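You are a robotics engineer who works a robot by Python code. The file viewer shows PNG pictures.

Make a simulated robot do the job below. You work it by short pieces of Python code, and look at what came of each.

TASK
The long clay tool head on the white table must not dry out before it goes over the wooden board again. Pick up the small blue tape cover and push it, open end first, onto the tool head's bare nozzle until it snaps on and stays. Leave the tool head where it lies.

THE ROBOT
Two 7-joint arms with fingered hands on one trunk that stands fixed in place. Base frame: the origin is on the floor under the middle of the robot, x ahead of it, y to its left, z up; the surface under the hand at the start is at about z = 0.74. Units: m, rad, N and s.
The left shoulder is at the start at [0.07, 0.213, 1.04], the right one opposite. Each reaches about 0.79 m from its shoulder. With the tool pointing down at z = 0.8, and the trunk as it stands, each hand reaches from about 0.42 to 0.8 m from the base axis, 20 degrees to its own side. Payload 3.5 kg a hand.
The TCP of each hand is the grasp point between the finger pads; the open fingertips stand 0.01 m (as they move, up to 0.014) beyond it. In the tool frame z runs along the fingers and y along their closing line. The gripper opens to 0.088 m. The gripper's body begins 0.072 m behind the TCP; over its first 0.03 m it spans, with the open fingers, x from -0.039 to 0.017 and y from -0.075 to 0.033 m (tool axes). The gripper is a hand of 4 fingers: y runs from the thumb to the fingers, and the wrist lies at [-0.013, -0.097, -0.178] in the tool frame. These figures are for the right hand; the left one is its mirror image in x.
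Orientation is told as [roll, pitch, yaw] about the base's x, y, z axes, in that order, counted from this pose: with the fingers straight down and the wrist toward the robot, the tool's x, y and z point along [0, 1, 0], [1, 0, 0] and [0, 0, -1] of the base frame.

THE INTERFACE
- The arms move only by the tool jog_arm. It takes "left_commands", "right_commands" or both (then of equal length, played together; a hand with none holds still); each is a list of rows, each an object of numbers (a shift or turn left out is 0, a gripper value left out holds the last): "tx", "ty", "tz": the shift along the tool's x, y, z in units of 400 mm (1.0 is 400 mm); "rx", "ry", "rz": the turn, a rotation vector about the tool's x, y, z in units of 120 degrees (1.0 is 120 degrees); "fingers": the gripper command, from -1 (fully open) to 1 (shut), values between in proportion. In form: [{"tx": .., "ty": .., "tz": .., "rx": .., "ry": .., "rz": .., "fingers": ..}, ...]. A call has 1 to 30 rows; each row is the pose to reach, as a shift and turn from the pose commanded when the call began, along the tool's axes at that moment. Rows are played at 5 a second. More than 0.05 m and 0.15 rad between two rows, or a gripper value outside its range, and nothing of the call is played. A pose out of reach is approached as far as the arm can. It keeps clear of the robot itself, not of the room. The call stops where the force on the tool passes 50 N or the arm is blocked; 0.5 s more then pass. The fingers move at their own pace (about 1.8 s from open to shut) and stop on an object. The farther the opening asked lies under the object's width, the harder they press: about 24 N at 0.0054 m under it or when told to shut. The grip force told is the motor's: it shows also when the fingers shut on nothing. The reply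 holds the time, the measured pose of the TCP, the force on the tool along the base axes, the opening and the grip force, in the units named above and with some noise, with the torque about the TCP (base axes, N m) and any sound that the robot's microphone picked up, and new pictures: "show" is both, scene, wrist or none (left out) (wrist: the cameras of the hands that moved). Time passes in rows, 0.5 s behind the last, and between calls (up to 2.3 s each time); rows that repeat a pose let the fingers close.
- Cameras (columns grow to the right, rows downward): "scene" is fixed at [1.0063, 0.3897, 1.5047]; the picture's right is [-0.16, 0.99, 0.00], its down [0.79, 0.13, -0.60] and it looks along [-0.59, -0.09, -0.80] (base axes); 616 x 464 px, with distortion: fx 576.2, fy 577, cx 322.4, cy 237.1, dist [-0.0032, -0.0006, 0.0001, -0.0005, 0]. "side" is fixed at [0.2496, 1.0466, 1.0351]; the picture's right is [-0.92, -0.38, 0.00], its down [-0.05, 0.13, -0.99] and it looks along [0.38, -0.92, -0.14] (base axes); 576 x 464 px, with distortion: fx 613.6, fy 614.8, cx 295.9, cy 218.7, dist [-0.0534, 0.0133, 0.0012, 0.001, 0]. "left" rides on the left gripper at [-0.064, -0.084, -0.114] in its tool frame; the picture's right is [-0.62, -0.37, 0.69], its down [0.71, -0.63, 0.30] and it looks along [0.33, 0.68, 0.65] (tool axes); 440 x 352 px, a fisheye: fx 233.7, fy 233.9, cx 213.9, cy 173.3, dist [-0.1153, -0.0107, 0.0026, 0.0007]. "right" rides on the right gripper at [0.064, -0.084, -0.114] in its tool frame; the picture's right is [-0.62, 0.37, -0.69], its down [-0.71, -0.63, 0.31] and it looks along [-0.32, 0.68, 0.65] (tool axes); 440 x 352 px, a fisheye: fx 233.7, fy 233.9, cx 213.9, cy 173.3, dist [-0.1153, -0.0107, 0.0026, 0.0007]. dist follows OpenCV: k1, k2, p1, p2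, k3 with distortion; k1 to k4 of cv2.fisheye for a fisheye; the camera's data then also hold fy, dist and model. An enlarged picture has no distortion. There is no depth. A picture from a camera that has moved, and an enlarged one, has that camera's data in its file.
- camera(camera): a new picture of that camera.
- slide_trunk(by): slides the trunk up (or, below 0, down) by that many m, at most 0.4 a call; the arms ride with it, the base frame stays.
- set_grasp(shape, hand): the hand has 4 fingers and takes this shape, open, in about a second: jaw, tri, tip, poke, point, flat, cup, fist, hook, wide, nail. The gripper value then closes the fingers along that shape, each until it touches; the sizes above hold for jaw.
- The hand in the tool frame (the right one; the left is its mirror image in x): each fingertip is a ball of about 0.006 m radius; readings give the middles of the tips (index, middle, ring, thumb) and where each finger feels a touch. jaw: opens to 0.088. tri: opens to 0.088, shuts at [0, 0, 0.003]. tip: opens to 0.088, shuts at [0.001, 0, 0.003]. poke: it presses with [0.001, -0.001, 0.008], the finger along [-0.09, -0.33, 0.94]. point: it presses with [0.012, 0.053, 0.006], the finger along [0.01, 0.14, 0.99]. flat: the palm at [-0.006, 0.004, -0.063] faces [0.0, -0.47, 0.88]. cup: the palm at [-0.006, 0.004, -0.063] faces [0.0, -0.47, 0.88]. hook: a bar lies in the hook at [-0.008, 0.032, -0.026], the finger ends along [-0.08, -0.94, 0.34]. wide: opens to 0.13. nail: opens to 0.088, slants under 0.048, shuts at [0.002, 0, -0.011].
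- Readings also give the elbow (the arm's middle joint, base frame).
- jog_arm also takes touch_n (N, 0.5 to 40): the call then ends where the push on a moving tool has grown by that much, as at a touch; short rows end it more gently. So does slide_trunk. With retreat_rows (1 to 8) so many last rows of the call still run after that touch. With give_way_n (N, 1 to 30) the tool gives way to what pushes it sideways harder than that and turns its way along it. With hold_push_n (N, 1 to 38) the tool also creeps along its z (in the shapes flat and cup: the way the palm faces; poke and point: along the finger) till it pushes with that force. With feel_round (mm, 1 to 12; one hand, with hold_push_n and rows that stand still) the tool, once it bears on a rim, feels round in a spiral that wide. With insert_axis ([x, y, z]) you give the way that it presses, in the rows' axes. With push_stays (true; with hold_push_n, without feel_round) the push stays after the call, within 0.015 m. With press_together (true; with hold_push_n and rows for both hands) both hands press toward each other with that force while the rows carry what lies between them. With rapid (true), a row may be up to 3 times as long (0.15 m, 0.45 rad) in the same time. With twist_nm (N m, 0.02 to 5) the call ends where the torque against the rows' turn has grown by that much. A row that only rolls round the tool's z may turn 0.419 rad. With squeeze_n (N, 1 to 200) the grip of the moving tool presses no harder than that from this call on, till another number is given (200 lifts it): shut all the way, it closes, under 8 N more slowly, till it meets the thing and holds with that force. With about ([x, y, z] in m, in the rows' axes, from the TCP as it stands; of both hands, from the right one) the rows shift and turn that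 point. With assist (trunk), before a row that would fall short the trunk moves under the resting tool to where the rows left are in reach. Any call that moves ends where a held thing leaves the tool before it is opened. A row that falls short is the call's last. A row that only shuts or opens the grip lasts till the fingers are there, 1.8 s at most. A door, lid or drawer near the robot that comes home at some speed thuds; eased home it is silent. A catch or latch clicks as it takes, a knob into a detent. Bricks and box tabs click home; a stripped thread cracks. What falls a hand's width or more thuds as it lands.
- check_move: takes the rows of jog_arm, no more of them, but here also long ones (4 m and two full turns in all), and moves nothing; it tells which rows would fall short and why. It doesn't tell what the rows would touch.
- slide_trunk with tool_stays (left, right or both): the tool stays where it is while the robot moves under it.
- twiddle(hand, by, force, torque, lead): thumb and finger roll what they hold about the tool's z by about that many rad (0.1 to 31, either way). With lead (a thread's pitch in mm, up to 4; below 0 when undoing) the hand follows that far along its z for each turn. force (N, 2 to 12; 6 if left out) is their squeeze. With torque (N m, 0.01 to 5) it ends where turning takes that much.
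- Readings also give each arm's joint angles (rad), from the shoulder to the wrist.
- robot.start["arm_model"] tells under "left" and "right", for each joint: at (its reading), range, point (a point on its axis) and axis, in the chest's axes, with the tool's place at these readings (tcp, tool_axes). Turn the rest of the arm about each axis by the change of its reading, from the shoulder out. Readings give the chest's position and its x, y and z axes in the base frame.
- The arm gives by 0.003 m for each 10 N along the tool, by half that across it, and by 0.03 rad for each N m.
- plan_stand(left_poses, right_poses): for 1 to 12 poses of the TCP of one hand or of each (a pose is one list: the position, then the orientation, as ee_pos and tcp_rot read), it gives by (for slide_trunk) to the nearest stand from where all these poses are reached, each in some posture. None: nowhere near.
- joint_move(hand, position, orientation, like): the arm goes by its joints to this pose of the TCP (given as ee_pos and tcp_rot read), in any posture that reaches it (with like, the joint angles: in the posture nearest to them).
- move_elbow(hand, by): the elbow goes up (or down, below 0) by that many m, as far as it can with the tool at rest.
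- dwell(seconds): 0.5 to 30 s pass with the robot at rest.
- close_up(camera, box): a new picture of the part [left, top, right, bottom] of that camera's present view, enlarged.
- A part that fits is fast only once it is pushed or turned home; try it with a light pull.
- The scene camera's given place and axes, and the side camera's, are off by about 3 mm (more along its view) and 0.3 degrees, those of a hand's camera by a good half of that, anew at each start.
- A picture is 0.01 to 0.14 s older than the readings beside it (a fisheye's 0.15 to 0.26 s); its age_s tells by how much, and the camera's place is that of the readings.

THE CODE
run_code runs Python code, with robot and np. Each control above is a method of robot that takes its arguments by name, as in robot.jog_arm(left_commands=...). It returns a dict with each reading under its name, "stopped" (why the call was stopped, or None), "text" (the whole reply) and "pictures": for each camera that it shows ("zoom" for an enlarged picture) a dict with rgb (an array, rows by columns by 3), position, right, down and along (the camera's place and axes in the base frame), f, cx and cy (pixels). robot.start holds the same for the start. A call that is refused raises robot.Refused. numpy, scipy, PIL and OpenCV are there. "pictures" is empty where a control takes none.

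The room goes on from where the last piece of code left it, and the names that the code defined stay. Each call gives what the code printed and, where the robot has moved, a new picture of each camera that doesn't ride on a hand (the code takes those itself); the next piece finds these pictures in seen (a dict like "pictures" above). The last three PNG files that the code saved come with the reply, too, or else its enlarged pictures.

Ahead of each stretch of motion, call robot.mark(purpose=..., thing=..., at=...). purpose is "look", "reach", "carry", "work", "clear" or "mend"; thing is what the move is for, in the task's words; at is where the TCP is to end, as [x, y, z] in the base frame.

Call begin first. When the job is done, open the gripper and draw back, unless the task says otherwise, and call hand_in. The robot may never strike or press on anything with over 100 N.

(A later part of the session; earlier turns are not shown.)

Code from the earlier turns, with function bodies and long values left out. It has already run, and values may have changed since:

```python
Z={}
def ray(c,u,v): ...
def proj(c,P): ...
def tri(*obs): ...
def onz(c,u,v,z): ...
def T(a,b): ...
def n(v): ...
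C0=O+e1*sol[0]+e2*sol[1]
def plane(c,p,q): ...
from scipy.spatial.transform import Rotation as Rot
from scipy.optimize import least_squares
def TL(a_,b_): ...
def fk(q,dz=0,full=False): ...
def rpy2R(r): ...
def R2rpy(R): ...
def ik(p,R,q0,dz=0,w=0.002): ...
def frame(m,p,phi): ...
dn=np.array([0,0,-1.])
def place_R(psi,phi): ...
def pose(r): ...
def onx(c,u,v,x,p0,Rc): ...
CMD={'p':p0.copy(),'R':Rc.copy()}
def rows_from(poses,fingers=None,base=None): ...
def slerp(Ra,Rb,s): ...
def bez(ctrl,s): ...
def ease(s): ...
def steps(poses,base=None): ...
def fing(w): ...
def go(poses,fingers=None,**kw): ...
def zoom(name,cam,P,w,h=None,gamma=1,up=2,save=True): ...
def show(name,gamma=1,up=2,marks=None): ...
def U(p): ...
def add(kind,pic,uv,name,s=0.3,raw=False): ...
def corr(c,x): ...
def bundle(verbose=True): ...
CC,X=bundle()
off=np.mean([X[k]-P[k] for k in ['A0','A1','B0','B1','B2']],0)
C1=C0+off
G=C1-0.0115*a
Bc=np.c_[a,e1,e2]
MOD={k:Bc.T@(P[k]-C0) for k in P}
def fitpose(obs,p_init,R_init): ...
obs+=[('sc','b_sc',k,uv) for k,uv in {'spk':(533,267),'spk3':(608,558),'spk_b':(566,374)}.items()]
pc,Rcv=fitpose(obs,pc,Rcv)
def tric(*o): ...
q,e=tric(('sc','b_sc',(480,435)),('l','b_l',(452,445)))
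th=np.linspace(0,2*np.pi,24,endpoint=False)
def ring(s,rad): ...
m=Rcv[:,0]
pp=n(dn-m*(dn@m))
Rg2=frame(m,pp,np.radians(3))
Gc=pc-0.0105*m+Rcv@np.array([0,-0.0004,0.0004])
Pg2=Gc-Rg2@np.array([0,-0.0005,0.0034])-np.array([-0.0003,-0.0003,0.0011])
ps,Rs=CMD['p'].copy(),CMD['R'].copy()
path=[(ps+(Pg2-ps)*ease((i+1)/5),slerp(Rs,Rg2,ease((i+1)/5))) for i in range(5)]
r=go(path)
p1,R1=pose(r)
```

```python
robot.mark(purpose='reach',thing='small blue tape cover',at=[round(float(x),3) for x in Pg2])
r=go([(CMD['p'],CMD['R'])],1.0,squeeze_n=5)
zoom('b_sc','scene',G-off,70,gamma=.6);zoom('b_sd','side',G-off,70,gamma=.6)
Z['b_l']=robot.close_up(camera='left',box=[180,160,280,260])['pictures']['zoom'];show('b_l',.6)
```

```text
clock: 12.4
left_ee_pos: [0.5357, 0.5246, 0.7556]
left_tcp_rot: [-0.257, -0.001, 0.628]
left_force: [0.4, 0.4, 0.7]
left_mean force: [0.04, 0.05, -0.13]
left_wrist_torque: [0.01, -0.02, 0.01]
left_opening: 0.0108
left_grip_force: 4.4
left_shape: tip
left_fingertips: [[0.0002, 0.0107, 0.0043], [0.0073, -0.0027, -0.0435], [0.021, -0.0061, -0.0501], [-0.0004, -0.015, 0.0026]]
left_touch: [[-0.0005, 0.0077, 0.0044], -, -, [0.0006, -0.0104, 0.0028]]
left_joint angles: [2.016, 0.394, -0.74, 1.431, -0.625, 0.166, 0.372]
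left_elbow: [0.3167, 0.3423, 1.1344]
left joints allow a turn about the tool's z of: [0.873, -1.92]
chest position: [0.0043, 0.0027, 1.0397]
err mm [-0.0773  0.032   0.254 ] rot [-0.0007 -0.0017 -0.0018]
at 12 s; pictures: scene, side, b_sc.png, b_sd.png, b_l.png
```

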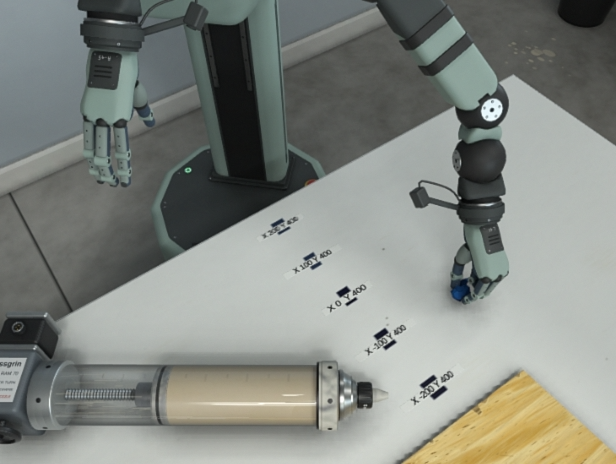

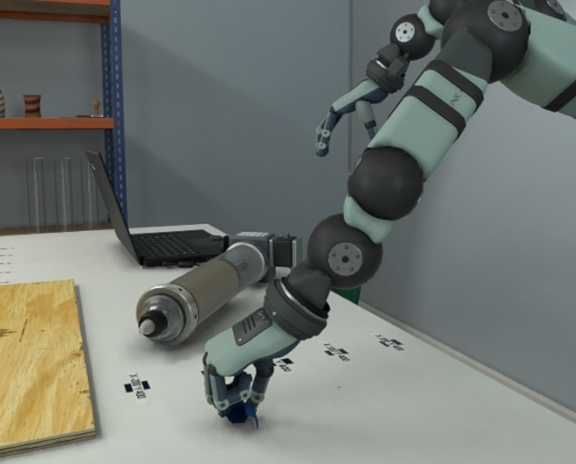

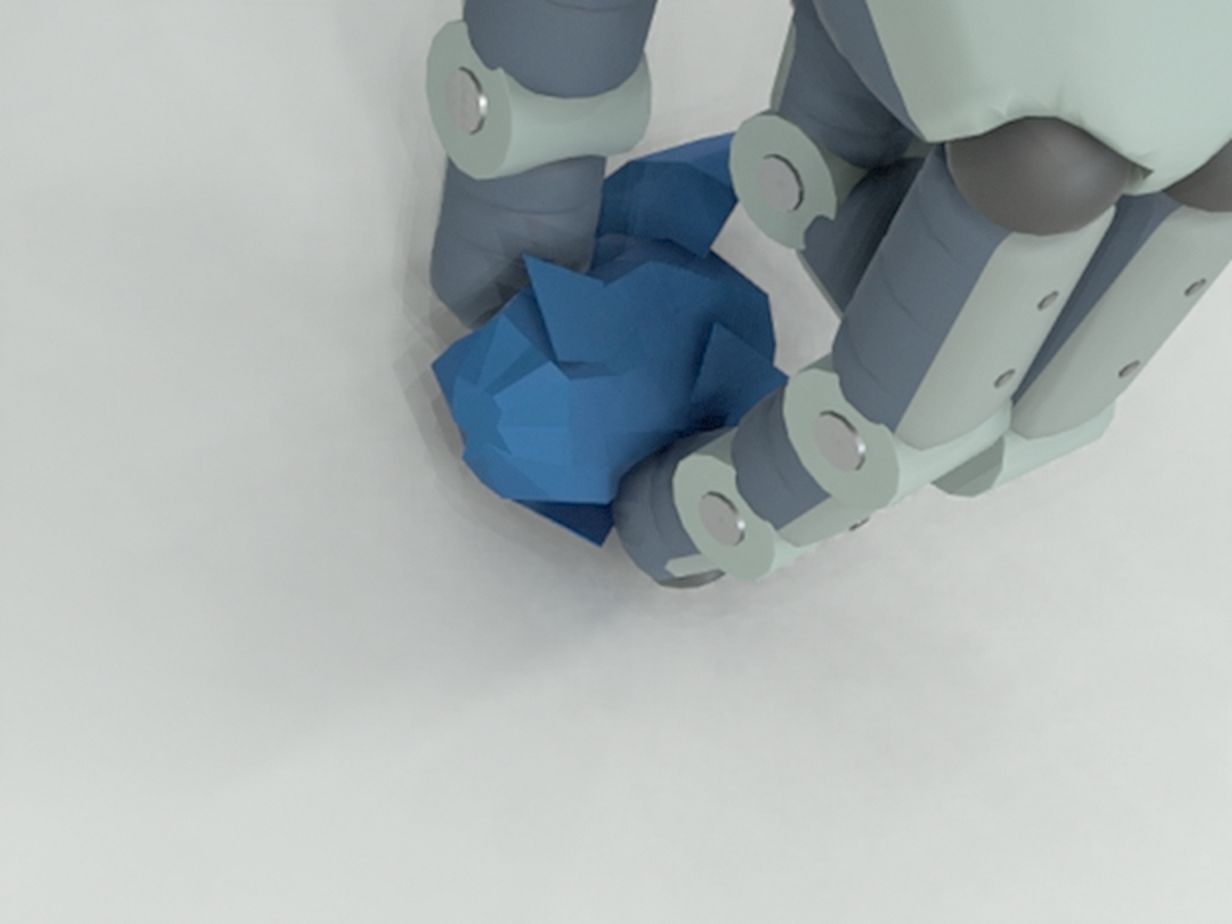

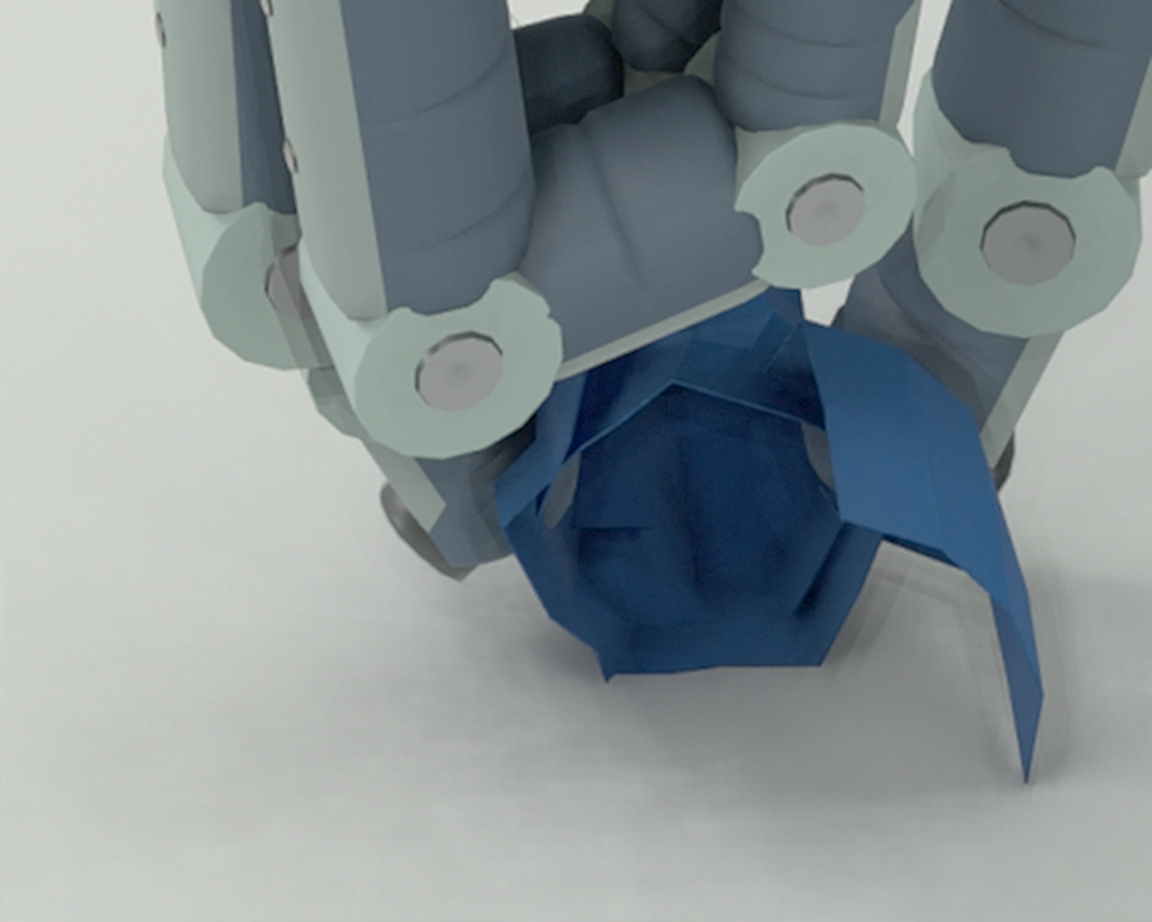

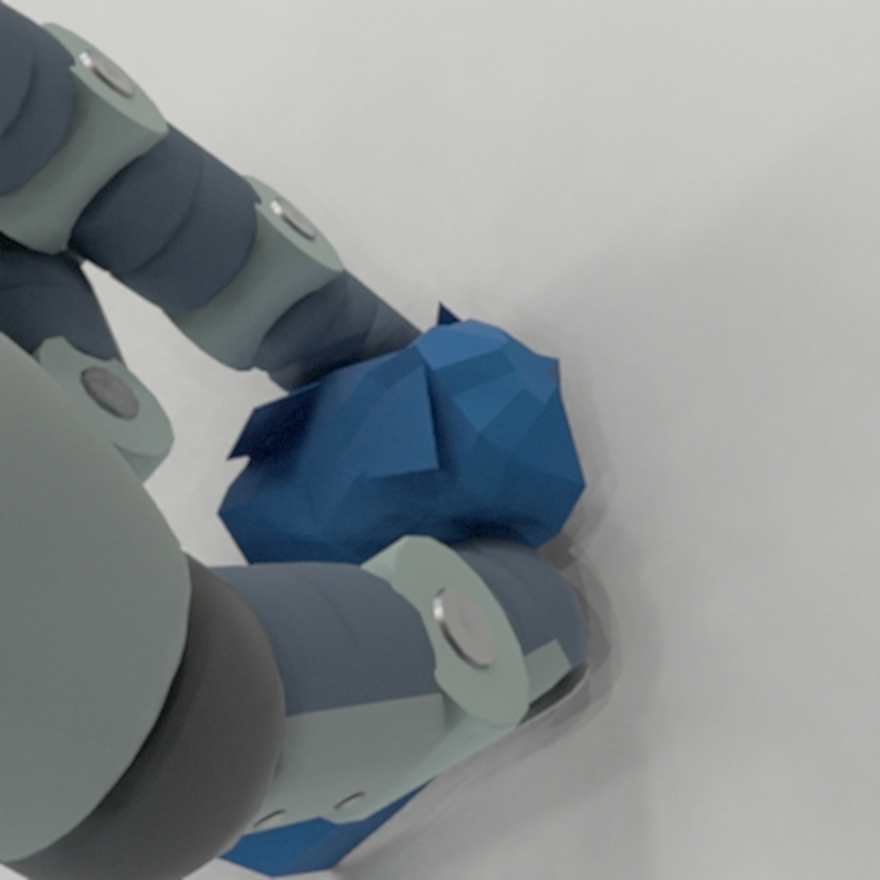

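```python
obs=[('sd','b_sd',k,uv) for k,uv in {'A0':(842,520),'A1':(947,559),'A3':(1043,696),'A4':(1027,782),'B0':(803,321),'B1':(897,346),'B2':(969,408),'rim1':(673,382),'rim2':(504,526)}.items()]
obs+=[('l','b_l',k,uv) for k,uv in {'spk3':(440,302),'spk2':(229,459),'rim1':(219,514),'spk':(439,469),'spk_b':(421,352)}.items()]
obs+=[('sc','b_sc',k,uv) for k,uv in {'spk':(523,255),'spk3':(601,546),'spk_b':(556,361),'spk2':(715,323),'rim1':(768,296)}.items()]
pc,Rcv=fitpose(obs,pc,Rcv)
p1,R1=pose(r)
Hp=R1.T@(pc-p1);HR=R1.T@Rcv;print('in tool',Hp,HR)
for t in [0,3]: print('tip in cover frame',Rcv.T@(R1@np.array(r['left_fingertips'][t])+p1-pc))
tipN=X['tip'];print('nozzle tip',tipN)
# corrected nozzle axis
cs,cd=corr(Z['sc_tool'],CC['sc']),corr(Z['sd_tool'],CC['sd'])
ns=n(plane(cs,(110,292),(460,294))+plane(cs,(110,380),(460,382)));nd=n(plane(cd,(145,208),(306,119))+plane(cd,(225,330.5),(395,199)))
mN=-n(np.cross(ns,nd));print('mN',mN)
def place_pose(psi,gap,lat=np.zeros(3)):
    f=n(np.cross([0,0,1],mN));d_=np.cross(f,mN);d_*=np.sign(-d_[2])
    p=np.cos(np.radians(psi))*d_+np.sin(np.radians(psi))*f
    mt=HR[:,0];pt=n(np.array([0,0,1])-mt*mt[2])
    R=np.c_[mN,np.cross(p,mN),p]@np.c_[mt,np.cross(pt,mt),pt].T
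    return tipN-gap*mN+lat-R@Hp,R
HAND=np.array([[0,0.021,0.008],[0,0.028,-0.012],[0,0.034,-0.03],[0.014,0.033,-0.027],[0.028,0.03,-0.03],[0,0.034,-0.07],[0.03,0.033,-0.07],[0,-0.022,0.009],[0.013,-0.02,-0.125],[-0.064,-0.084,-0.114],[-0.085,-0.1,-0.12],[0.03,-0.018,0.01],[0.013,-0.07,-0.205]])
for psi in [68,72,76]:
    pe,Re=place_pose(psi,0.012);pf,_=place_pose(psi,-0.022)
    print(psi,pe,R2rpy(Re),'turn',np.degrees(Rot.from_matrix(R1.T@Re).magnitude()),Rot.from_matrix(Re@R1.T).as_rotvec(),'clear',(HAND@Re.T+pe)[:,2].min()-.74)
    print('wrist dist',[np.linalg.norm(q+Re@[0.013,-0.097,-0.178]-[0.071,0.214,1.04]).round(3) for q in(pe,pf)])
def carry_path(psi,N=24):
    pe,Re=place_pose(psi,0.012);ps,Rs=CMD['p'],CMD['R']
    ctrl=[ps,ps+[0,0,0.09],(ps+pe)/2+[-0.02,0.02,0.09],pe-0.07*mN+[-0.04,0,0.03],pe-0.04*mN,pe]
    out=[]
    for i in range(N):
        s=(i+1)/N;u=np.clip((s-0.06)/0.84,0,1)
        out.append((bez(ctrl,ease(s)),slerp(Rs,Re,0.65*u+0.35*(3*u*u-2*u**3))))
    return out
path=carry_path(73,26);print(steps(path))
q=np.array(r['left_joint angles'])
for p,R in path:
    q,ep,er=ik(p,R,q);print(p,round((HAND@R.T+p)[:,2].min()-.74,3),q.round(2),round(ep,4))
print(robot.check_move(left_commands=rows_from(path+[place_pose(73,-0.022)]))['text'])
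```

```text
{'sdA0': [0.1, 0.0], 'sdA1': [-0.3, -0.5], 'sdA3': [0.0, -0.0], 'sdA4': [0.0, -0.1], 'sdB0': [0.0, 0.3], 'sdB1': [0.3, 0.4], 'sdB2': [0.2, 0.4], 'sdrim1': [0.0, 0.1], 'sdrim2': [0.1, 0.1], 'lspk3': [0.6, -0.4], 'lspk2': [-1.0, -2.4], 'lrim1': [0.9, -0.8], 'lspk': [0.5, -1.2], 'lspk_b': [0.9, 0.3], 'scspk': [0.3, 0.1], 'scspk3': [0.1, -0.2], 'scspk_b': [0.3, -0.1], 'scspk2': [4.2, -2.6], 'scrim1': [0.1, -0.2]}
in tool [ 0.0107 -0.0021  0.0035] [[ 0.9995 -0.0042  0.0328]
 [ 0.0171 -0.7833 -0.6214]
 [ 0.0283  0.6216 -0.7828]]
tip in cover frame [-0.0102 -0.0095 -0.009 ]
tip in cover frame [-0.0113  0.0096  0.0083]
nozzle tip [0.7222 0.4288 0.7821]
mN [ 0.154  -0.9881  0.0022]
68 [0.7149 0.4506 0.7811] [ 0.0762  1.1859 -2.9362] turn 149.62290511827155 [-1.5152 -0.2636  2.1105] clear 0.018637633745429594
wrist dist [np.float64(0.568), np.float64(0.561)]
72 [0.715  0.4506 0.7808] [ 0.0877  1.2556 -2.9253] turn 149.69042154495855 [-1.5837 -0.2994  2.0562] clear 0.017773439125728485
wrist dist [np.float64(0.56), np.float64(0.553)]
76 [0.7151 0.4506 0.7806] [ 0.1054  1.3252 -2.9081] turn 149.79573300245488 [-1.6506 -0.335   1.9997] clear 0.014849263989124672
wrist dist [np.float64(0.553), np.float64(0.546)]
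(np.float64(0.013892713938731654), 0.14049161622291026)
[0.536  0.5245 0.7625] 0.005 [ 2.02  0.4  -0.74  1.42 -0.62  0.15  0.38] 0.0
[0.5367 0.5243 0.7713] 0.014 [ 2.04  0.39 -0.75  1.43 -0.62  0.13  0.41] 0.0
[0.5385 0.524  0.7812] 0.023 [ 2.08  0.4  -0.74  1.43 -0.6   0.1   0.48] 0.0
[0.5414 0.5234 0.7914] 0.032 [ 2.11  0.41 -0.73  1.44 -0.58  0.06  0.56] 0.0
[0.5459 0.5226 0.8013] 0.042 [ 2.15  0.42 -0.71  1.43 -0.56  0.02  0.65] 0.0
[0.552  0.5215 0.8103] 0.051 [ 2.17  0.43 -0.69  1.42 -0.53 -0.02  0.75] 0.0
[0.5598 0.5203 0.8179] 0.058 [ 2.19  0.44 -0.66  1.41 -0.49 -0.06  0.86] 0.0
[0.5691 0.519  0.8238] 0.065 [ 2.21  0.46 -0.62  1.38 -0.45 -0.11  0.98] 0.0
[0.5798 0.5175 0.8276] 0.069 [ 2.21  0.48 -0.57  1.35 -0.41 -0.15  1.09] 0.0
[0.5916 0.516  0.8294] 0.072 [ 2.2   0.49 -0.52  1.32 -0.37 -0.18  1.22] 0.0
[0.6042 0.5143 0.8291] 0.074 [ 2.18  0.51 -0.46  1.27 -0.32 -0.22  1.34] 0.0
[0.6172 0.5123 0.8271] 0.071 [ 2.16  0.53 -0.39  1.23 -0.28 -0.25  1.46] 0.0
[0.6303 0.5101 0.8235] 0.066 [ 2.12  0.55 -0.32  1.18 -0.23 -0.28  1.58] 0.0
[0.6431 0.5074 0.8188] 0.059 [ 2.08  0.57 -0.25  1.12 -0.19 -0.31  1.7 ] 0.0
[0.6553 0.5043 0.8134] 0.052 [ 2.04  0.58 -0.17  1.07 -0.15 -0.33  1.82] 0.0
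[0.6667 0.5005 0.8077] 0.045 [ 1.99  0.58 -0.1   1.02 -0.11 -0.35  1.94] 0.0
[0.6769 0.4961 0.802 ] 0.039 [ 1.95  0.59 -0.03  0.97 -0.07 -0.36  2.04] 0.0
[0.6859 0.4912 0.7968] 0.033 [ 1.9   0.58  0.04  0.93 -0.04 -0.37  2.15] 0.0
[0.6936 0.4858 0.7922] 0.028 [ 1.87  0.58  0.1   0.9  -0.   -0.38  2.25] 0.0
[0.7    0.48   0.7884] 0.024 [ 1.84  0.57  0.16  0.87  0.03 -0.38  2.34] 0.0
[0.705  0.4741 0.7854] 0.021 [ 1.82  0.57  0.21  0.86  0.06 -0.37  2.42] 0.0
[0.7088 0.4683 0.7833] 0.019 [ 1.8   0.56  0.25  0.85  0.09 -0.36  2.5 ] 0.0
[0.7115 0.4629 0.7819] 0.018 [ 1.8   0.56  0.29  0.84  0.12 -0.35  2.57] 0.0
[0.7133 0.458  0.7812] 0.017 [ 1.79  0.55  0.3   0.85  0.13 -0.34  2.6 ] 0.0
[0.7144 0.4538 0.7808] 0.017 [ 1.79  0.55  0.31  0.85  0.14 -0.34  2.6 ] 0.0
[0.715  0.4506 0.7808] 0.017 [ 1.8   0.54  0.31  0.86  0.14 -0.33  2.61] 0.0
every row is in reach
left fingertips at the last pose, as now bent (base frame): [[0.72, 0.417, 0.771], [0.679, 0.405, 0.798], [0.676, 0.391, 0.803], [0.726, 0.418, 0.796]]
at 12 s; pictures: scene, side
```

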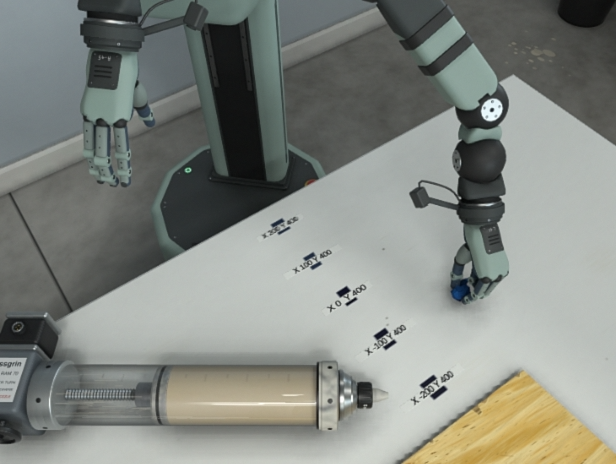

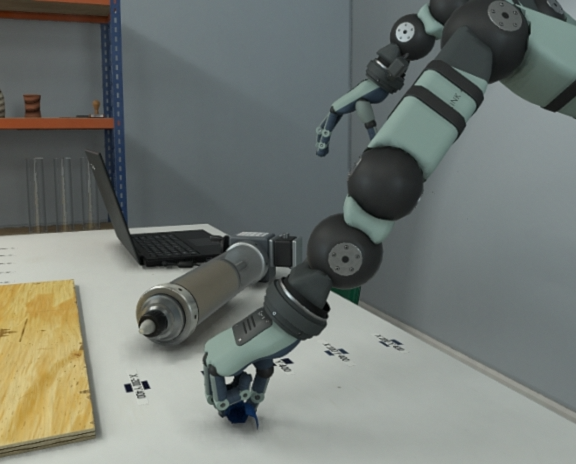

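```python
PSI=74
path=carry_path(PSI,26)
robot.mark(purpose='carry',thing='small blue tape cover',at=[round(float(x),3) for x in path[-1][0]])
r=go(path)
Q0=tipN-0.015*mN-off
zoom('d_sc','scene',Q0,80,gamma=.7);zoom('d_sd','side',Q0,80,gamma=.6)
Z['d_l']=robot.close_up(camera='left',box=[150,160,290,300])['pictures']['zoom'];show('d_l',.6)
```

```text
STOPPED stopped in row 4 (left hand): the held thing left the tool; the commanded pose is now the measured one
clock: 13.6
left_ee_pos: [0.5356, 0.5247, 0.7748]
left_tcp_rot: [-0.287, 0.02, 0.676]
left_force: [-0.6, 0.7, -0.7]
left_wrist_torque: [0.0, 0.0, 0.0]
left_opening: 0.0
left_grip_force: 1.0
left_shape: tip
left_fingertips: [[-0.0014, 0.0054, 0.0038], [0.007, -0.0033, -0.0404], [0.0216, -0.0057, -0.0474], [-0.0001, -0.0065, 0.0018]]
left_joint angles: [2.075, 0.389, -0.75, 1.456, -0.614, 0.122, 0.415]
left_elbow: [0.3134, 0.3431, 1.145]
left joints allow a turn about the tool's z of: [0.873, -1.92]
chest position: [0.0046, 0.0029, 1.0397]
stopped in row 4 (left hand): the held thing left the tool; the commanded pose is now the measured one
err mm [-179.4438   74.0592   -5.904 ] rot [ 1.5742  0.3138 -1.9854]
at 14 s; pictures: scene, side, d_sc.png, d_sd.png, d_l.png
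```

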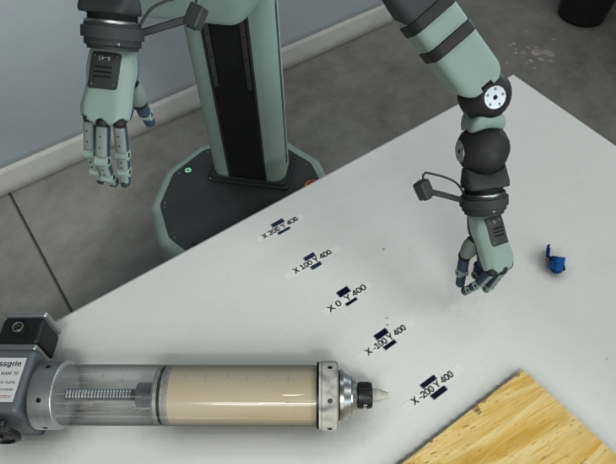

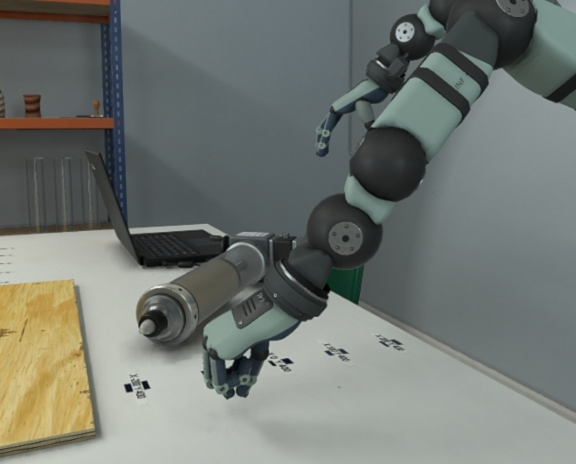

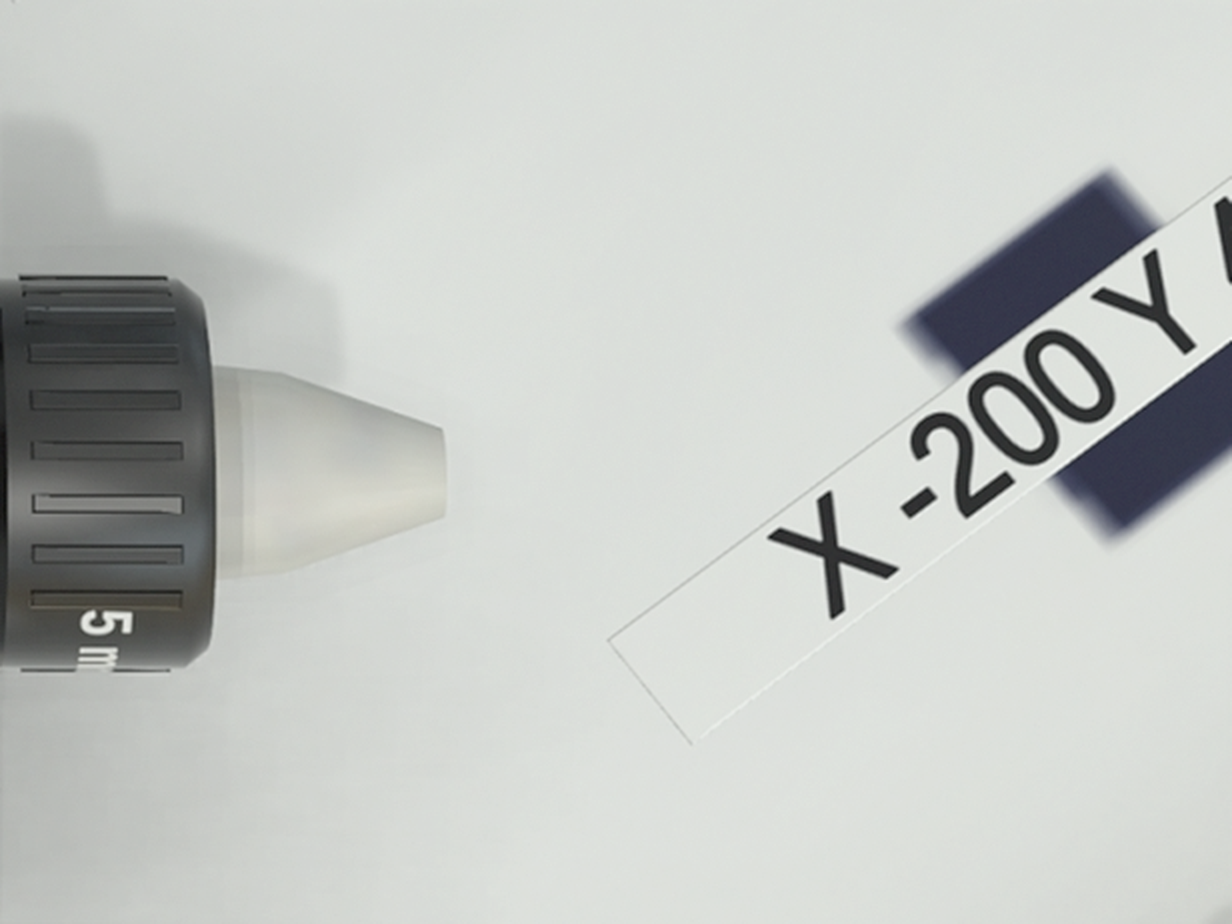

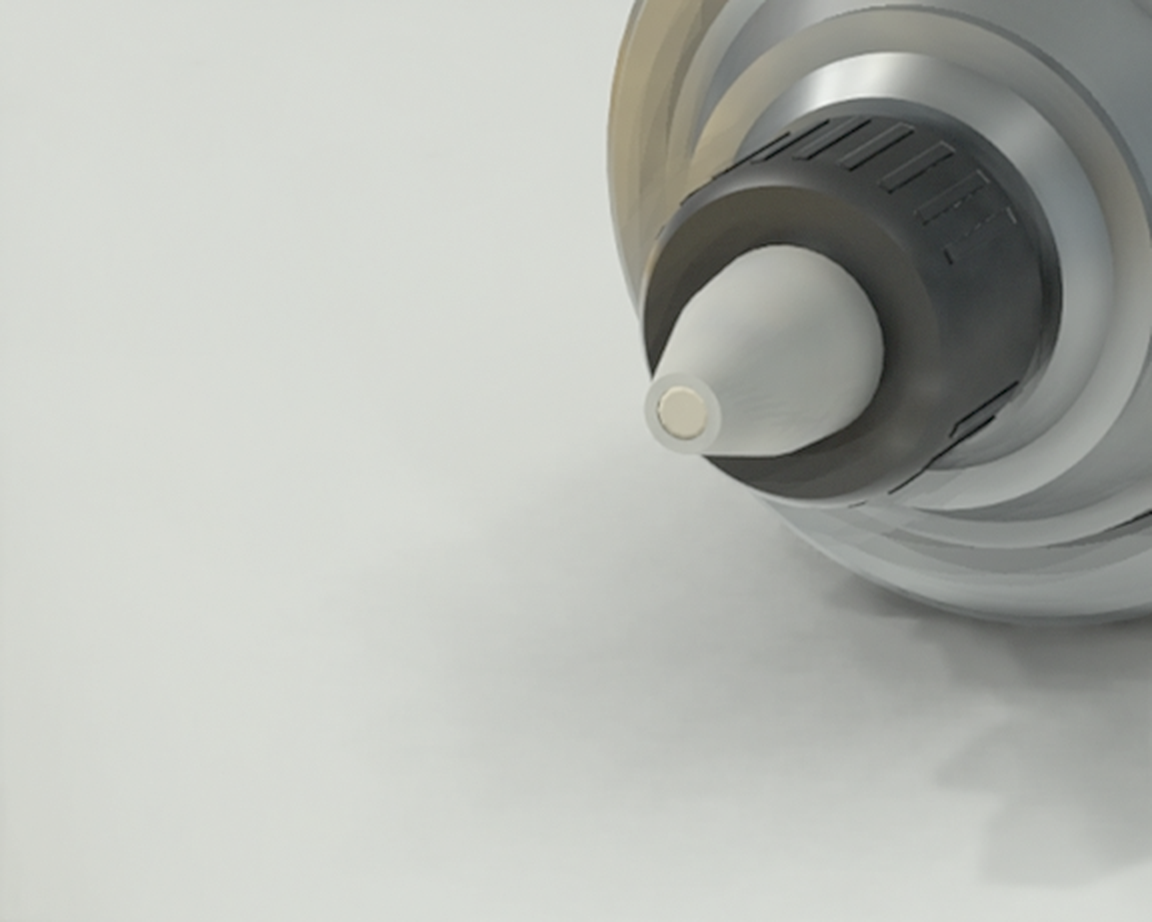

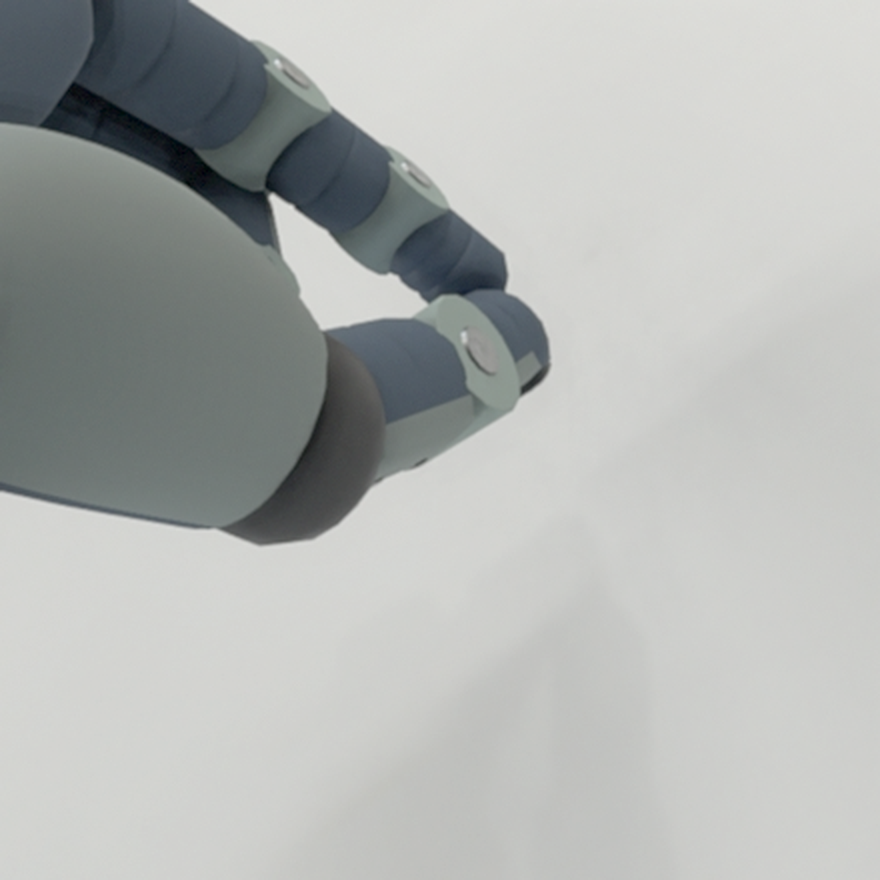

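```python
CMD['p'],CMD['R']=pose(r)
Z['e_sc']=robot.close_up(camera='scene',box=[528,238,584,282])['pictures']['zoom'];show('e_sc',.6)
print(onz(corr(robot.start['pictures']['scene'],CC['sc']),557,264,0.751))
Qn=onz(corr(robot.start['pictures']['scene'],CC['sc']),557,264,0.751)
Z['e_l0']=robot.camera(camera='left')['pictures']['left'];show('e_l0',.8)
print(proj(Z['e_l0'],Qn),proj(robot.start['pictures']['side'],Qn))
```

```text
[0.4571 0.6714 0.751 ]
[[106.652  278.1519]] [[231.4658 512.0158]]
at 14 s; pictures: e_sc.png, e_l0.png
```

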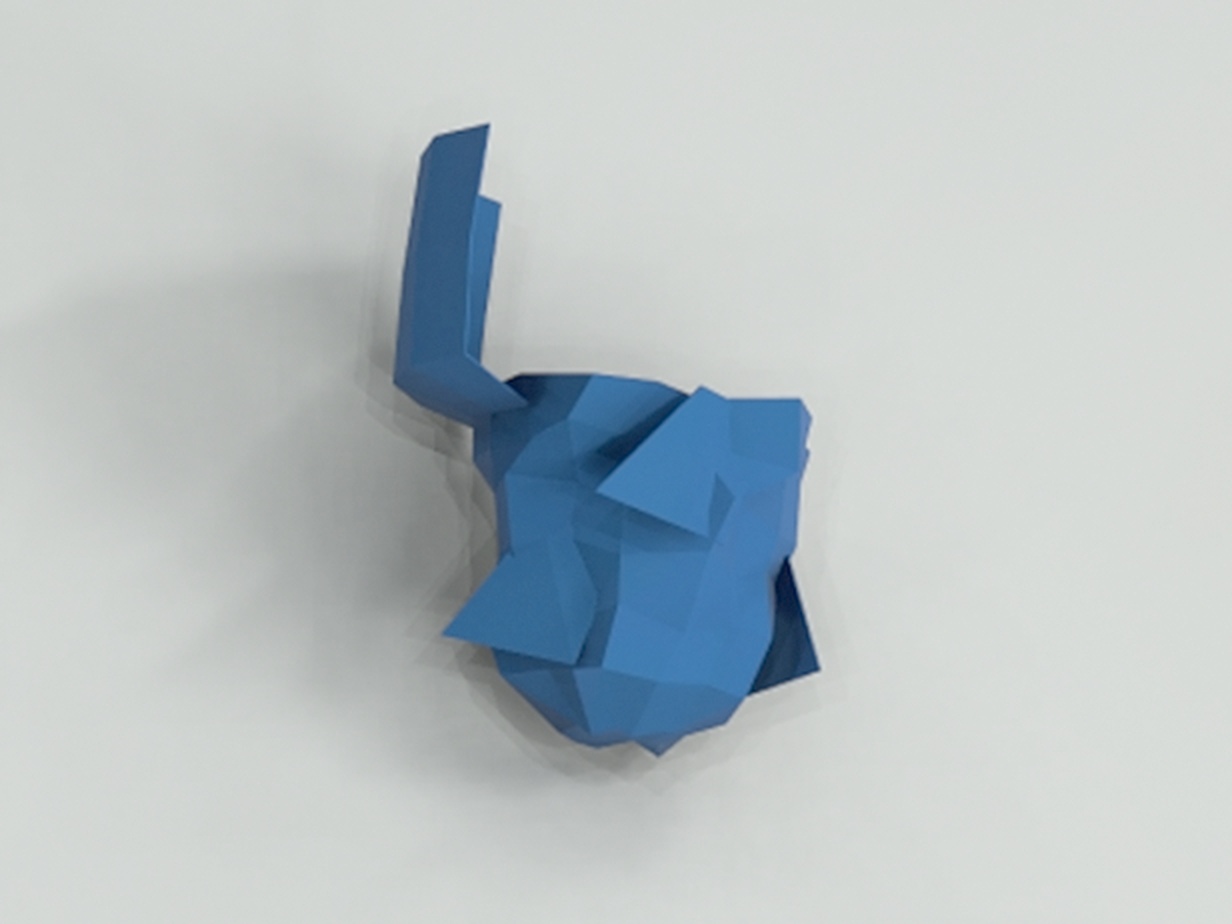

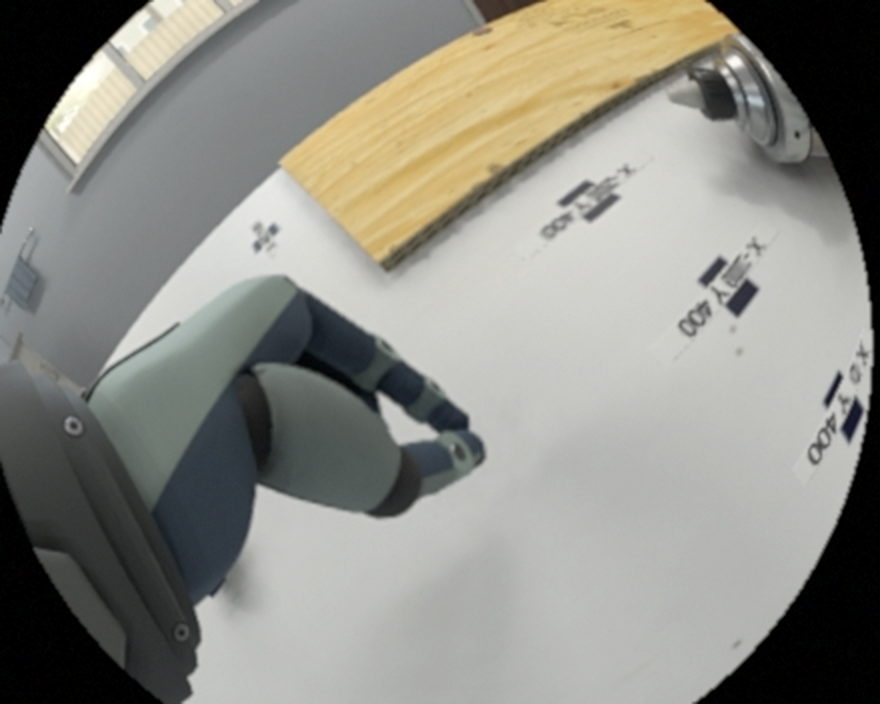

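```python
pc3,Rc3=pc.copy(),Rcv.copy()
Rinit=Rot.from_euler('z',np.radians(50)).as_matrix()@Rot.from_rotvec(Rcv[:,0]*-0.2).as_matrix()@Rcv
obs=[('sc','e_sc',k,uv) for k,uv in {'A0':(490,123),'A1':(435,138),'A2':(421,156),'A4':(501,204),'B0':(467,353),'B1':(412,367),'B2':(394,381),'rim0':(528,404),'spk':(443,636),'spk_b':(577,663),'spk3':(820,670),'rim1':(595,374),'rim2':(801,399)}.items()]
pc,Rcv=fitpose(obs,Qn+[-0.012,0,0],Rinit)
print('mouth',pc,'axis',Rcv[:,0],'yaw',np.degrees(np.arctan2(Rcv[1,0],Rcv[0,0])),'pitch',np.degrees(np.arcsin(Rcv[2,0])),'up in cover',Rcv[2])
for k in MOD: print(k,Rcv@MOD[k]+pc)
# second rest pose again, and the low tape corner
Z['p2_sd'],Z['p2_sc'],Z['p2_l']=Z['b_sdc'],Z['b_scc'],Z['b_lc'];CC['0']=np.zeros(6)
obs2=[('0','p2_sd',k,uv) for k,uv in {'A0':(823,526),'A1':(929,559),'A3':(1028,696),'A4':(1014,780),'B0':(783,323),'B1':(877,347),'B2':(950,407),'spk':(781,170),'spk3':(442,394),'rim1':(654,389),'rim2':(484,533)}.items()]+[('0','p2_l','spk3',(417,331)),('0','p2_l','rim1',(195,565))]+[('0','p2_sc',k,uv) for k,uv in {'spk':(533,267),'spk3':(608,558),'spk_b':(566,374)}.items()]
pc2,Rc2=fitpose(obs2,pc3,Rc3)
def incover(c,p,R):
    d=dict(c);d['position']=R.T@(c['position']-p)
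    for k in['right','down','along']: d[k]=R.T@c[k]
    return d
V={'1sc':incover(Z['sc_cap2'],C0,Bc),'1sd':incover(Z['sd_cap2'],C0,Bc),'1l':incover(corr(Z['a_l'],CC['l']),C1,Bc),'2sc':incover(Z['p2_sc'],pc2,Rc2),'2sd':incover(Z['p2_sd'],pc2,Rc2),'2l':incover(Z['p2_l'],pc2,Rc2),'3l':incover(corr(Z['b_l'],CC['l']),pc3,Rc3),'4sc':incover(corr(Z['e_sc'],CC['sc']),pc,Rcv)}
def tv(**o):
    q,e=tri(*[(V[k[1:]],*U(uv)) for k,uv in o.items()]);return q,e
for nm,o in {'spk4':dict(v1l=(605,625),v2l=(561,519)),'spk2':dict(v1sc=(786,619),v2sc=(722,336),v2l=(195,485),v4sc=(597,491)),'spk2b':dict(v1l=(431,510),v2l=(195,485),v4sc=(597,491),v1sd=(180,365)),'bulge':dict(v1sc=(334,592),v2sc=(438,376),v3l=(585,485)),'rimA':dict(v1sd=(787,590),v2sd=(806,664)),'rimB':dict(v1sd=(621,767),v2sd=(592,683))}.items():
    q,e=tv(**o);print(nm,(q*1000).round(1),e,'r',round(np.hypot(*q[1:])*1000,1),'th',round(np.degrees(np.arctan2(q[1],q[2]))),'z in poses',[(R_@q+p_)[2].round(4) for p_,R_ in[(C1,Bc),(pc2,Rc2),(pc,Rcv)]])
```

```text
{'scA0': [-0.1, -0.0], 'scA1': [0.1, -0.1], 'scA2': [0.2, 0.0], 'scA4': [-0.1, 0.0], 'scB0': [0.1, 0.1], 'scB1': [0.1, -0.1], 'scB2': [0.0, 0.2], 'scrim0': [-0.3, -1.6], 'scspk': [0.1, 0.0], 'scspk_b': [0.0, 0.3], 'scspk3': [-0.0, 0.1], 'scrim1': [0.1, 0.0], 'scrim2': [-0.3, -0.1]}
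mouth [0.4491 0.6716 0.7575] axis [-0.9016  0.029   0.4315] yaw 178.15678417780617 pitch 25.563852833493872 up in cover [ 0.4315 -0.8991  0.073 ]
A0 [0.4361 0.6555 0.7725]
A1 [0.4333 0.6537 0.7665]
A2 [0.4304 0.6549 0.7602]
A3 [0.428  0.6583 0.7543]
A4 [0.4266 0.6638 0.7505]
B0 [0.4519 0.6552 0.7649]
B1 [0.4492 0.6532 0.759 ]
B2 [0.4462 0.6541 0.7525]
B3 [0.4438 0.6579 0.7472]
B4 [0.4427 0.6619 0.7427]
spk [0.4677 0.6567 0.751 ]
spk_b [0.4714 0.6649 0.7547]
spk2 [0.461  0.6614 0.7693]
spk3 [0.4703 0.6817 0.7565]
rim1 [0.454  0.6636 0.7672]
rim0 [0.4522 0.66   0.7625]
rim2 [0.4544 0.6776 0.768 ]
{'0A0': [0.2, -0.0], '0A1': [-0.3, -0.4], '0A3': [-0.1, -0.2], '0A4': [-0.2, -0.2], '0B0': [-0.1, 0.2], '0B1': [0.2, 0.3], '0B2': [0.1, 0.3], '0spk': [0.2, 0.2], '0spk3': [0.2, -0.1], '0rim1': [0.6, 0.2], '0rim2': [0.1, -0.1], '0spk_b': [0.2, -0.0]}
spk4 [-12.7   9.4 -10.6] [0.26, 0.26] r 14.2 th 138 z in poses [np.float64(0.7396), np.float64(0.7398), np.float64(0.7428)]
spk2 [ -8.7 -14.2   9.5] [3.28, 1.64, 0.84, 1.2] r 17.1 th -56 z in poses [np.float64(0.7598), np.float64(0.7676), np.float64(0.7672)]
spk2b [ -9.8 -14.    9.2] [0.29, 0.45, 0.1, 0.19] r 16.7 th -57 z in poses [np.float64(0.7595), np.float64(0.7675), np.float64(0.7666)]
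bulge [-21.6   9.1   2.5] [0.55, 0.29, 0.7] r 9.4 th 75 z in poses [np.float64(0.7525), np.float64(0.7524), np.float64(0.7402)]
rimA [ 1.  11.4 -2.7] [0.09, 0.09] r 11.7 th 103 z in poses [np.float64(0.7478), np.float64(0.7405), np.float64(0.7475)]
rimB [ -4.6   4.9 -13.3] [1.05, 1.05] r 14.1 th 160 z in poses [np.float64(0.7371), np.float64(0.738), np.float64(0.7502)]
at 14 s; pictures: none, as the robot has not moved
```

```python
MOD['spk2']=np.array([-9.8,-14,9.2])/1000;MOD['spk4']=np.array([-12.7,9.4,-10.6])/1000;MOD['bulge']=np.array([-21.6,9.1,2.5])/1000;MOD['rimA']=np.array([1,11.4,-2.7])/1000
MOD['end']=np.array([-26,-0.9,1.2])/1000
def fitpose(obs,p_init,R_init,rest=()):
    def f(x):
        R=Rot.from_rotvec(x[3:]).as_matrix()@R_init;p=p_init+x[:3];res=[]
        for kind,pic,k,uv in obs:
            c=corr(Z[pic],CC[kind]);Pt=R@MOD[k]+p
            res+=list((proj(c,Pt)[0]-U(uv))/c['f']*np.linalg.norm(Pt-c['position'])*1000)
        res+=[((R@MOD[k]+p)[2]-0.7399)*500 for k in rest]
        return np.array(res)
    s=least_squares(f,np.zeros(6),x_scale=[1e-3]*3+[.05]*3,loss='soft_l1',f_scale=.4)
    print({o[0]+o[2]:q.round(1).tolist() for o,q in zip(obs,s.fun[:2*len(obs)].reshape(-1,2))},s.fun[2*len(obs):]*2)
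    return p_init+s.x[:3],Rot.from_rotvec(s.x[3:]).as_matrix()@R_init
obs4=[o for o in obs if o[2]!='rim0']+[('sc','e_sc','spk2',(597,491))]
pc,Rcv=fitpose(obs4,pc,Rcv,rest=['bulge','spk4','B4'])
print('mouth',pc,'axis',Rcv[:,0],'yaw',np.degrees(np.arctan2(Rcv[1,0],Rcv[0,0])),'pitch',np.degrees(np.arcsin(Rcv[2,0])),'up in cover',Rcv[2])
def pick_R(phi,roll):
    m=Rcv[:,0];pp=n(dn-m*(dn@m));y=np.cross(pp,m)
    return frame(m,np.cos(np.radians(roll))*pp+np.sin(np.radians(roll))*y,np.radians(phi))
for phi in [-15,-10,-5,0]:
    for roll in [0,8]:
        R=pick_R(phi,roll);g=pc-0.0115*Rcv[:,0]-R[:,2]*0.003
        print(phi,roll,np.linalg.norm(g+R@[0.013,-0.097,-0.178]-[0.071,0.214,1.04]).round(3),robot.check_move(left_commands=rows_from([(g+[0,0,0.03],R),(g,R)]))['text'][:230].replace('\n',' | '))
robot.mark(purpose='mend',thing='small blue tape cover',at=[round(float(x),3) for x in g])
r=robot.set_grasp(shape='tri',hand='left');print(r['left_fingertips'],r['left_opening'],r['left_ee_pos'],r['left_tcp_rot'])
```

```text
{'scA0': [-0.1, 0.0], 'scA1': [0.1, -0.1], 'scA2': [0.2, 0.0], 'scA4': [-0.1, 0.0], 'scB0': [0.1, 0.1], 'scB1': [0.1, -0.1], 'scB2': [0.0, 0.2], 'scspk': [0.1, -0.1], 'scspk_b': [0.0, 0.2], 'scspk3': [-0.1, -0.0], 'scrim1': [0.1, 0.0], 'scrim2': [-0.4, -0.1], 'scspk2': [0.0, -0.1]} [-2.0799  0.5158  0.4265]
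mouth [0.4473 0.6725 0.7551] axis [-0.9018  0.0293  0.4312] yaw 178.1388452848242 pitch 25.545798338412418 up in cover [ 0.4312 -0.8992  0.0742]
-15 0 0.552 every row is in reach | left fingertips at the last pose, as now bent (base frame): [[0.458, 0.676, 0.749], [0.458, 0.668, 0.794], [0.445, 0.666, 0.803], [0.457, 0.664, 0.751]]
-15 8 0.535 every row is in reach | left fingertips at the last pose, as now bent (base frame): [[0.458, 0.676, 0.75], [0.458, 0.663, 0.793], [0.445, 0.66, 0.802], [0.457, 0.664, 0.75]]
-10 0 0.564 every row is in reach | left fingertips at the last pose, as now bent (base frame): [[0.458, 0.676, 0.749], [0.462, 0.668, 0.793], [0.45, 0.666, 0.804], [0.457, 0.664, 0.751]]
-10 8 0.547 every row is in reach | left fingertips at the last pose, as now bent (base frame): [[0.458, 0.676, 0.75], [0.461, 0.663, 0.793], [0.449, 0.659, 0.803], [0.457, 0.664, 0.75]]
-5 0 0.576 every row is in reach | left fingertips at the last pose, as now bent (base frame): [[0.458, 0.676, 0.749], [0.466, 0.668, 0.793], [0.455, 0.666, 0.804], [0.457, 0.664, 0.751]]
-5 8 0.559 every row is in reach | left fingertips at the last pose, as now bent (base frame): [[0.458, 0.677, 0.75], [0.465, 0.662, 0.792], [0.454, 0.659, 0.803], [0.457, 0.664, 0.75]]
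0 0 0.588 every row is in reach | left fingertips at the last pose, as now bent (base frame): [[0.458, 0.676, 0.749], [0.469, 0.668, 0.792], [0.46, 0.665, 0.804], [0.457, 0.664, 0.751]]
0 8 0.571 every row is in reach | left fingertips at the last pose, as now bent (base frame): [[0.458, 0.677, 0.749], [0.469, 0.662, 0.791], [0.459, 0.659, 0.803], [0.457, 0.664, 0.75]]
[[-0.0044, 0.0419, 0.0045], [0.0075, 0.0442, 0.0041], [0.0209, -0.0062, -0.0473], [-0.0001, -0.0471, 0.0019]] 0.0777 [0.5353, 0.5245, 0.7753] [-0.287, 0.02, 0.676]
at 15 s; pictures: scene, side
```

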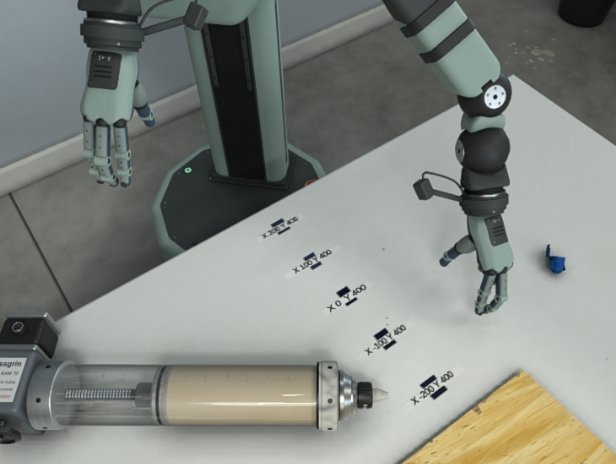

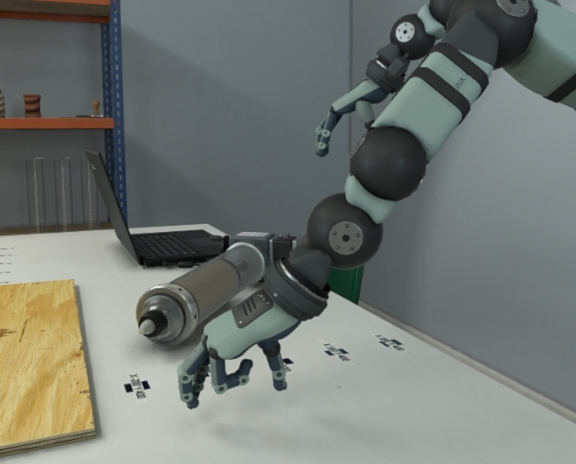

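```python
CMD['p'],CMD['R']=pose(r)
Rg3=pick_R(-9,2)
Pg3=pc-0.0115*Rcv[:,0]-Rg3[:,2]*0.0042
pre=Pg3-Rg3[:,2]*0.032
ps,Rs=CMD['p'].copy(),CMD['R'].copy();N=11
path=[(bez([ps,ps+(pre-ps)*.25+[0,0,0.025],pre+[0.005,-0.01,0.035],pre],ease((i+1)/N)),slerp(Rs,Rg3,ease((i+1)/N))) for i in range(N)]
print(steps(path),Pg3)
robot.mark(purpose='mend',thing='small blue tape cover',at=[round(float(x),3) for x in Pg3])
r=go(path,fing(0.038))
zoom('f_sc','scene',Pg3-off+[0,0,0.012],84,gamma=.6)
Z['f_l']=robot.close_up(camera='left',box=[180,150,300,270])['pictures']['zoom']
p1,R1=pose(r);tips=np.array(r['left_fingertips'])@R1.T+p1
Z['f_lc']=corr(Z['f_l'],CC['l']);show('f_lc',.6,2,np.r_[tips[[0,1,3]],[Rcv@MOD[k]+pc for k in ['A0','B0','spk','spk2','spk3','spk_b','rim1','rim2','end']]])
Z['f_scc']=corr(Z['f_sc'],CC['sc']);show('f_scc',.6,2,tips[[0,1,3]])
```

```text
(np.float64(0.02455623737066311), 0.12244154912188013) [0.4588 0.672  0.7542]
clock: 17.5
left_ee_pos: [0.4667, 0.67, 0.7836]
left_tcp_rot: [0.283, -0.032, 1.524]
left_force: [0.7, -0.1, -0.2]
left_wrist_torque: [-0.03, 0.0, 0.01]
left_opening: 0.0382
left_grip_force: 0.1
left_shape: tri
left_fingertips: [[-0.0069, 0.0251, 0.0039], [0.0077, 0.0246, 0.0024], [0.0209, -0.0062, -0.0473], [0.0007, -0.0257, 0.0021]]
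left_joint angles: [1.763, 0.394, -0.813, 0.866, -0.019, -0.768, 0.958]
left_elbow: [0.3374, 0.3455, 1.0712]
left joints allow a turn about the tool's z of: [1.396, -0.349]
chest position: [0.0044, 0.0027, 1.0397]
err mm [-1.182  -0.5732 -1.2539] rot [ 0.0002 -0.006   0.0006]
at 17 s; pictures: scene, side, f_sc.png, f_lc.png, f_scc.png
```

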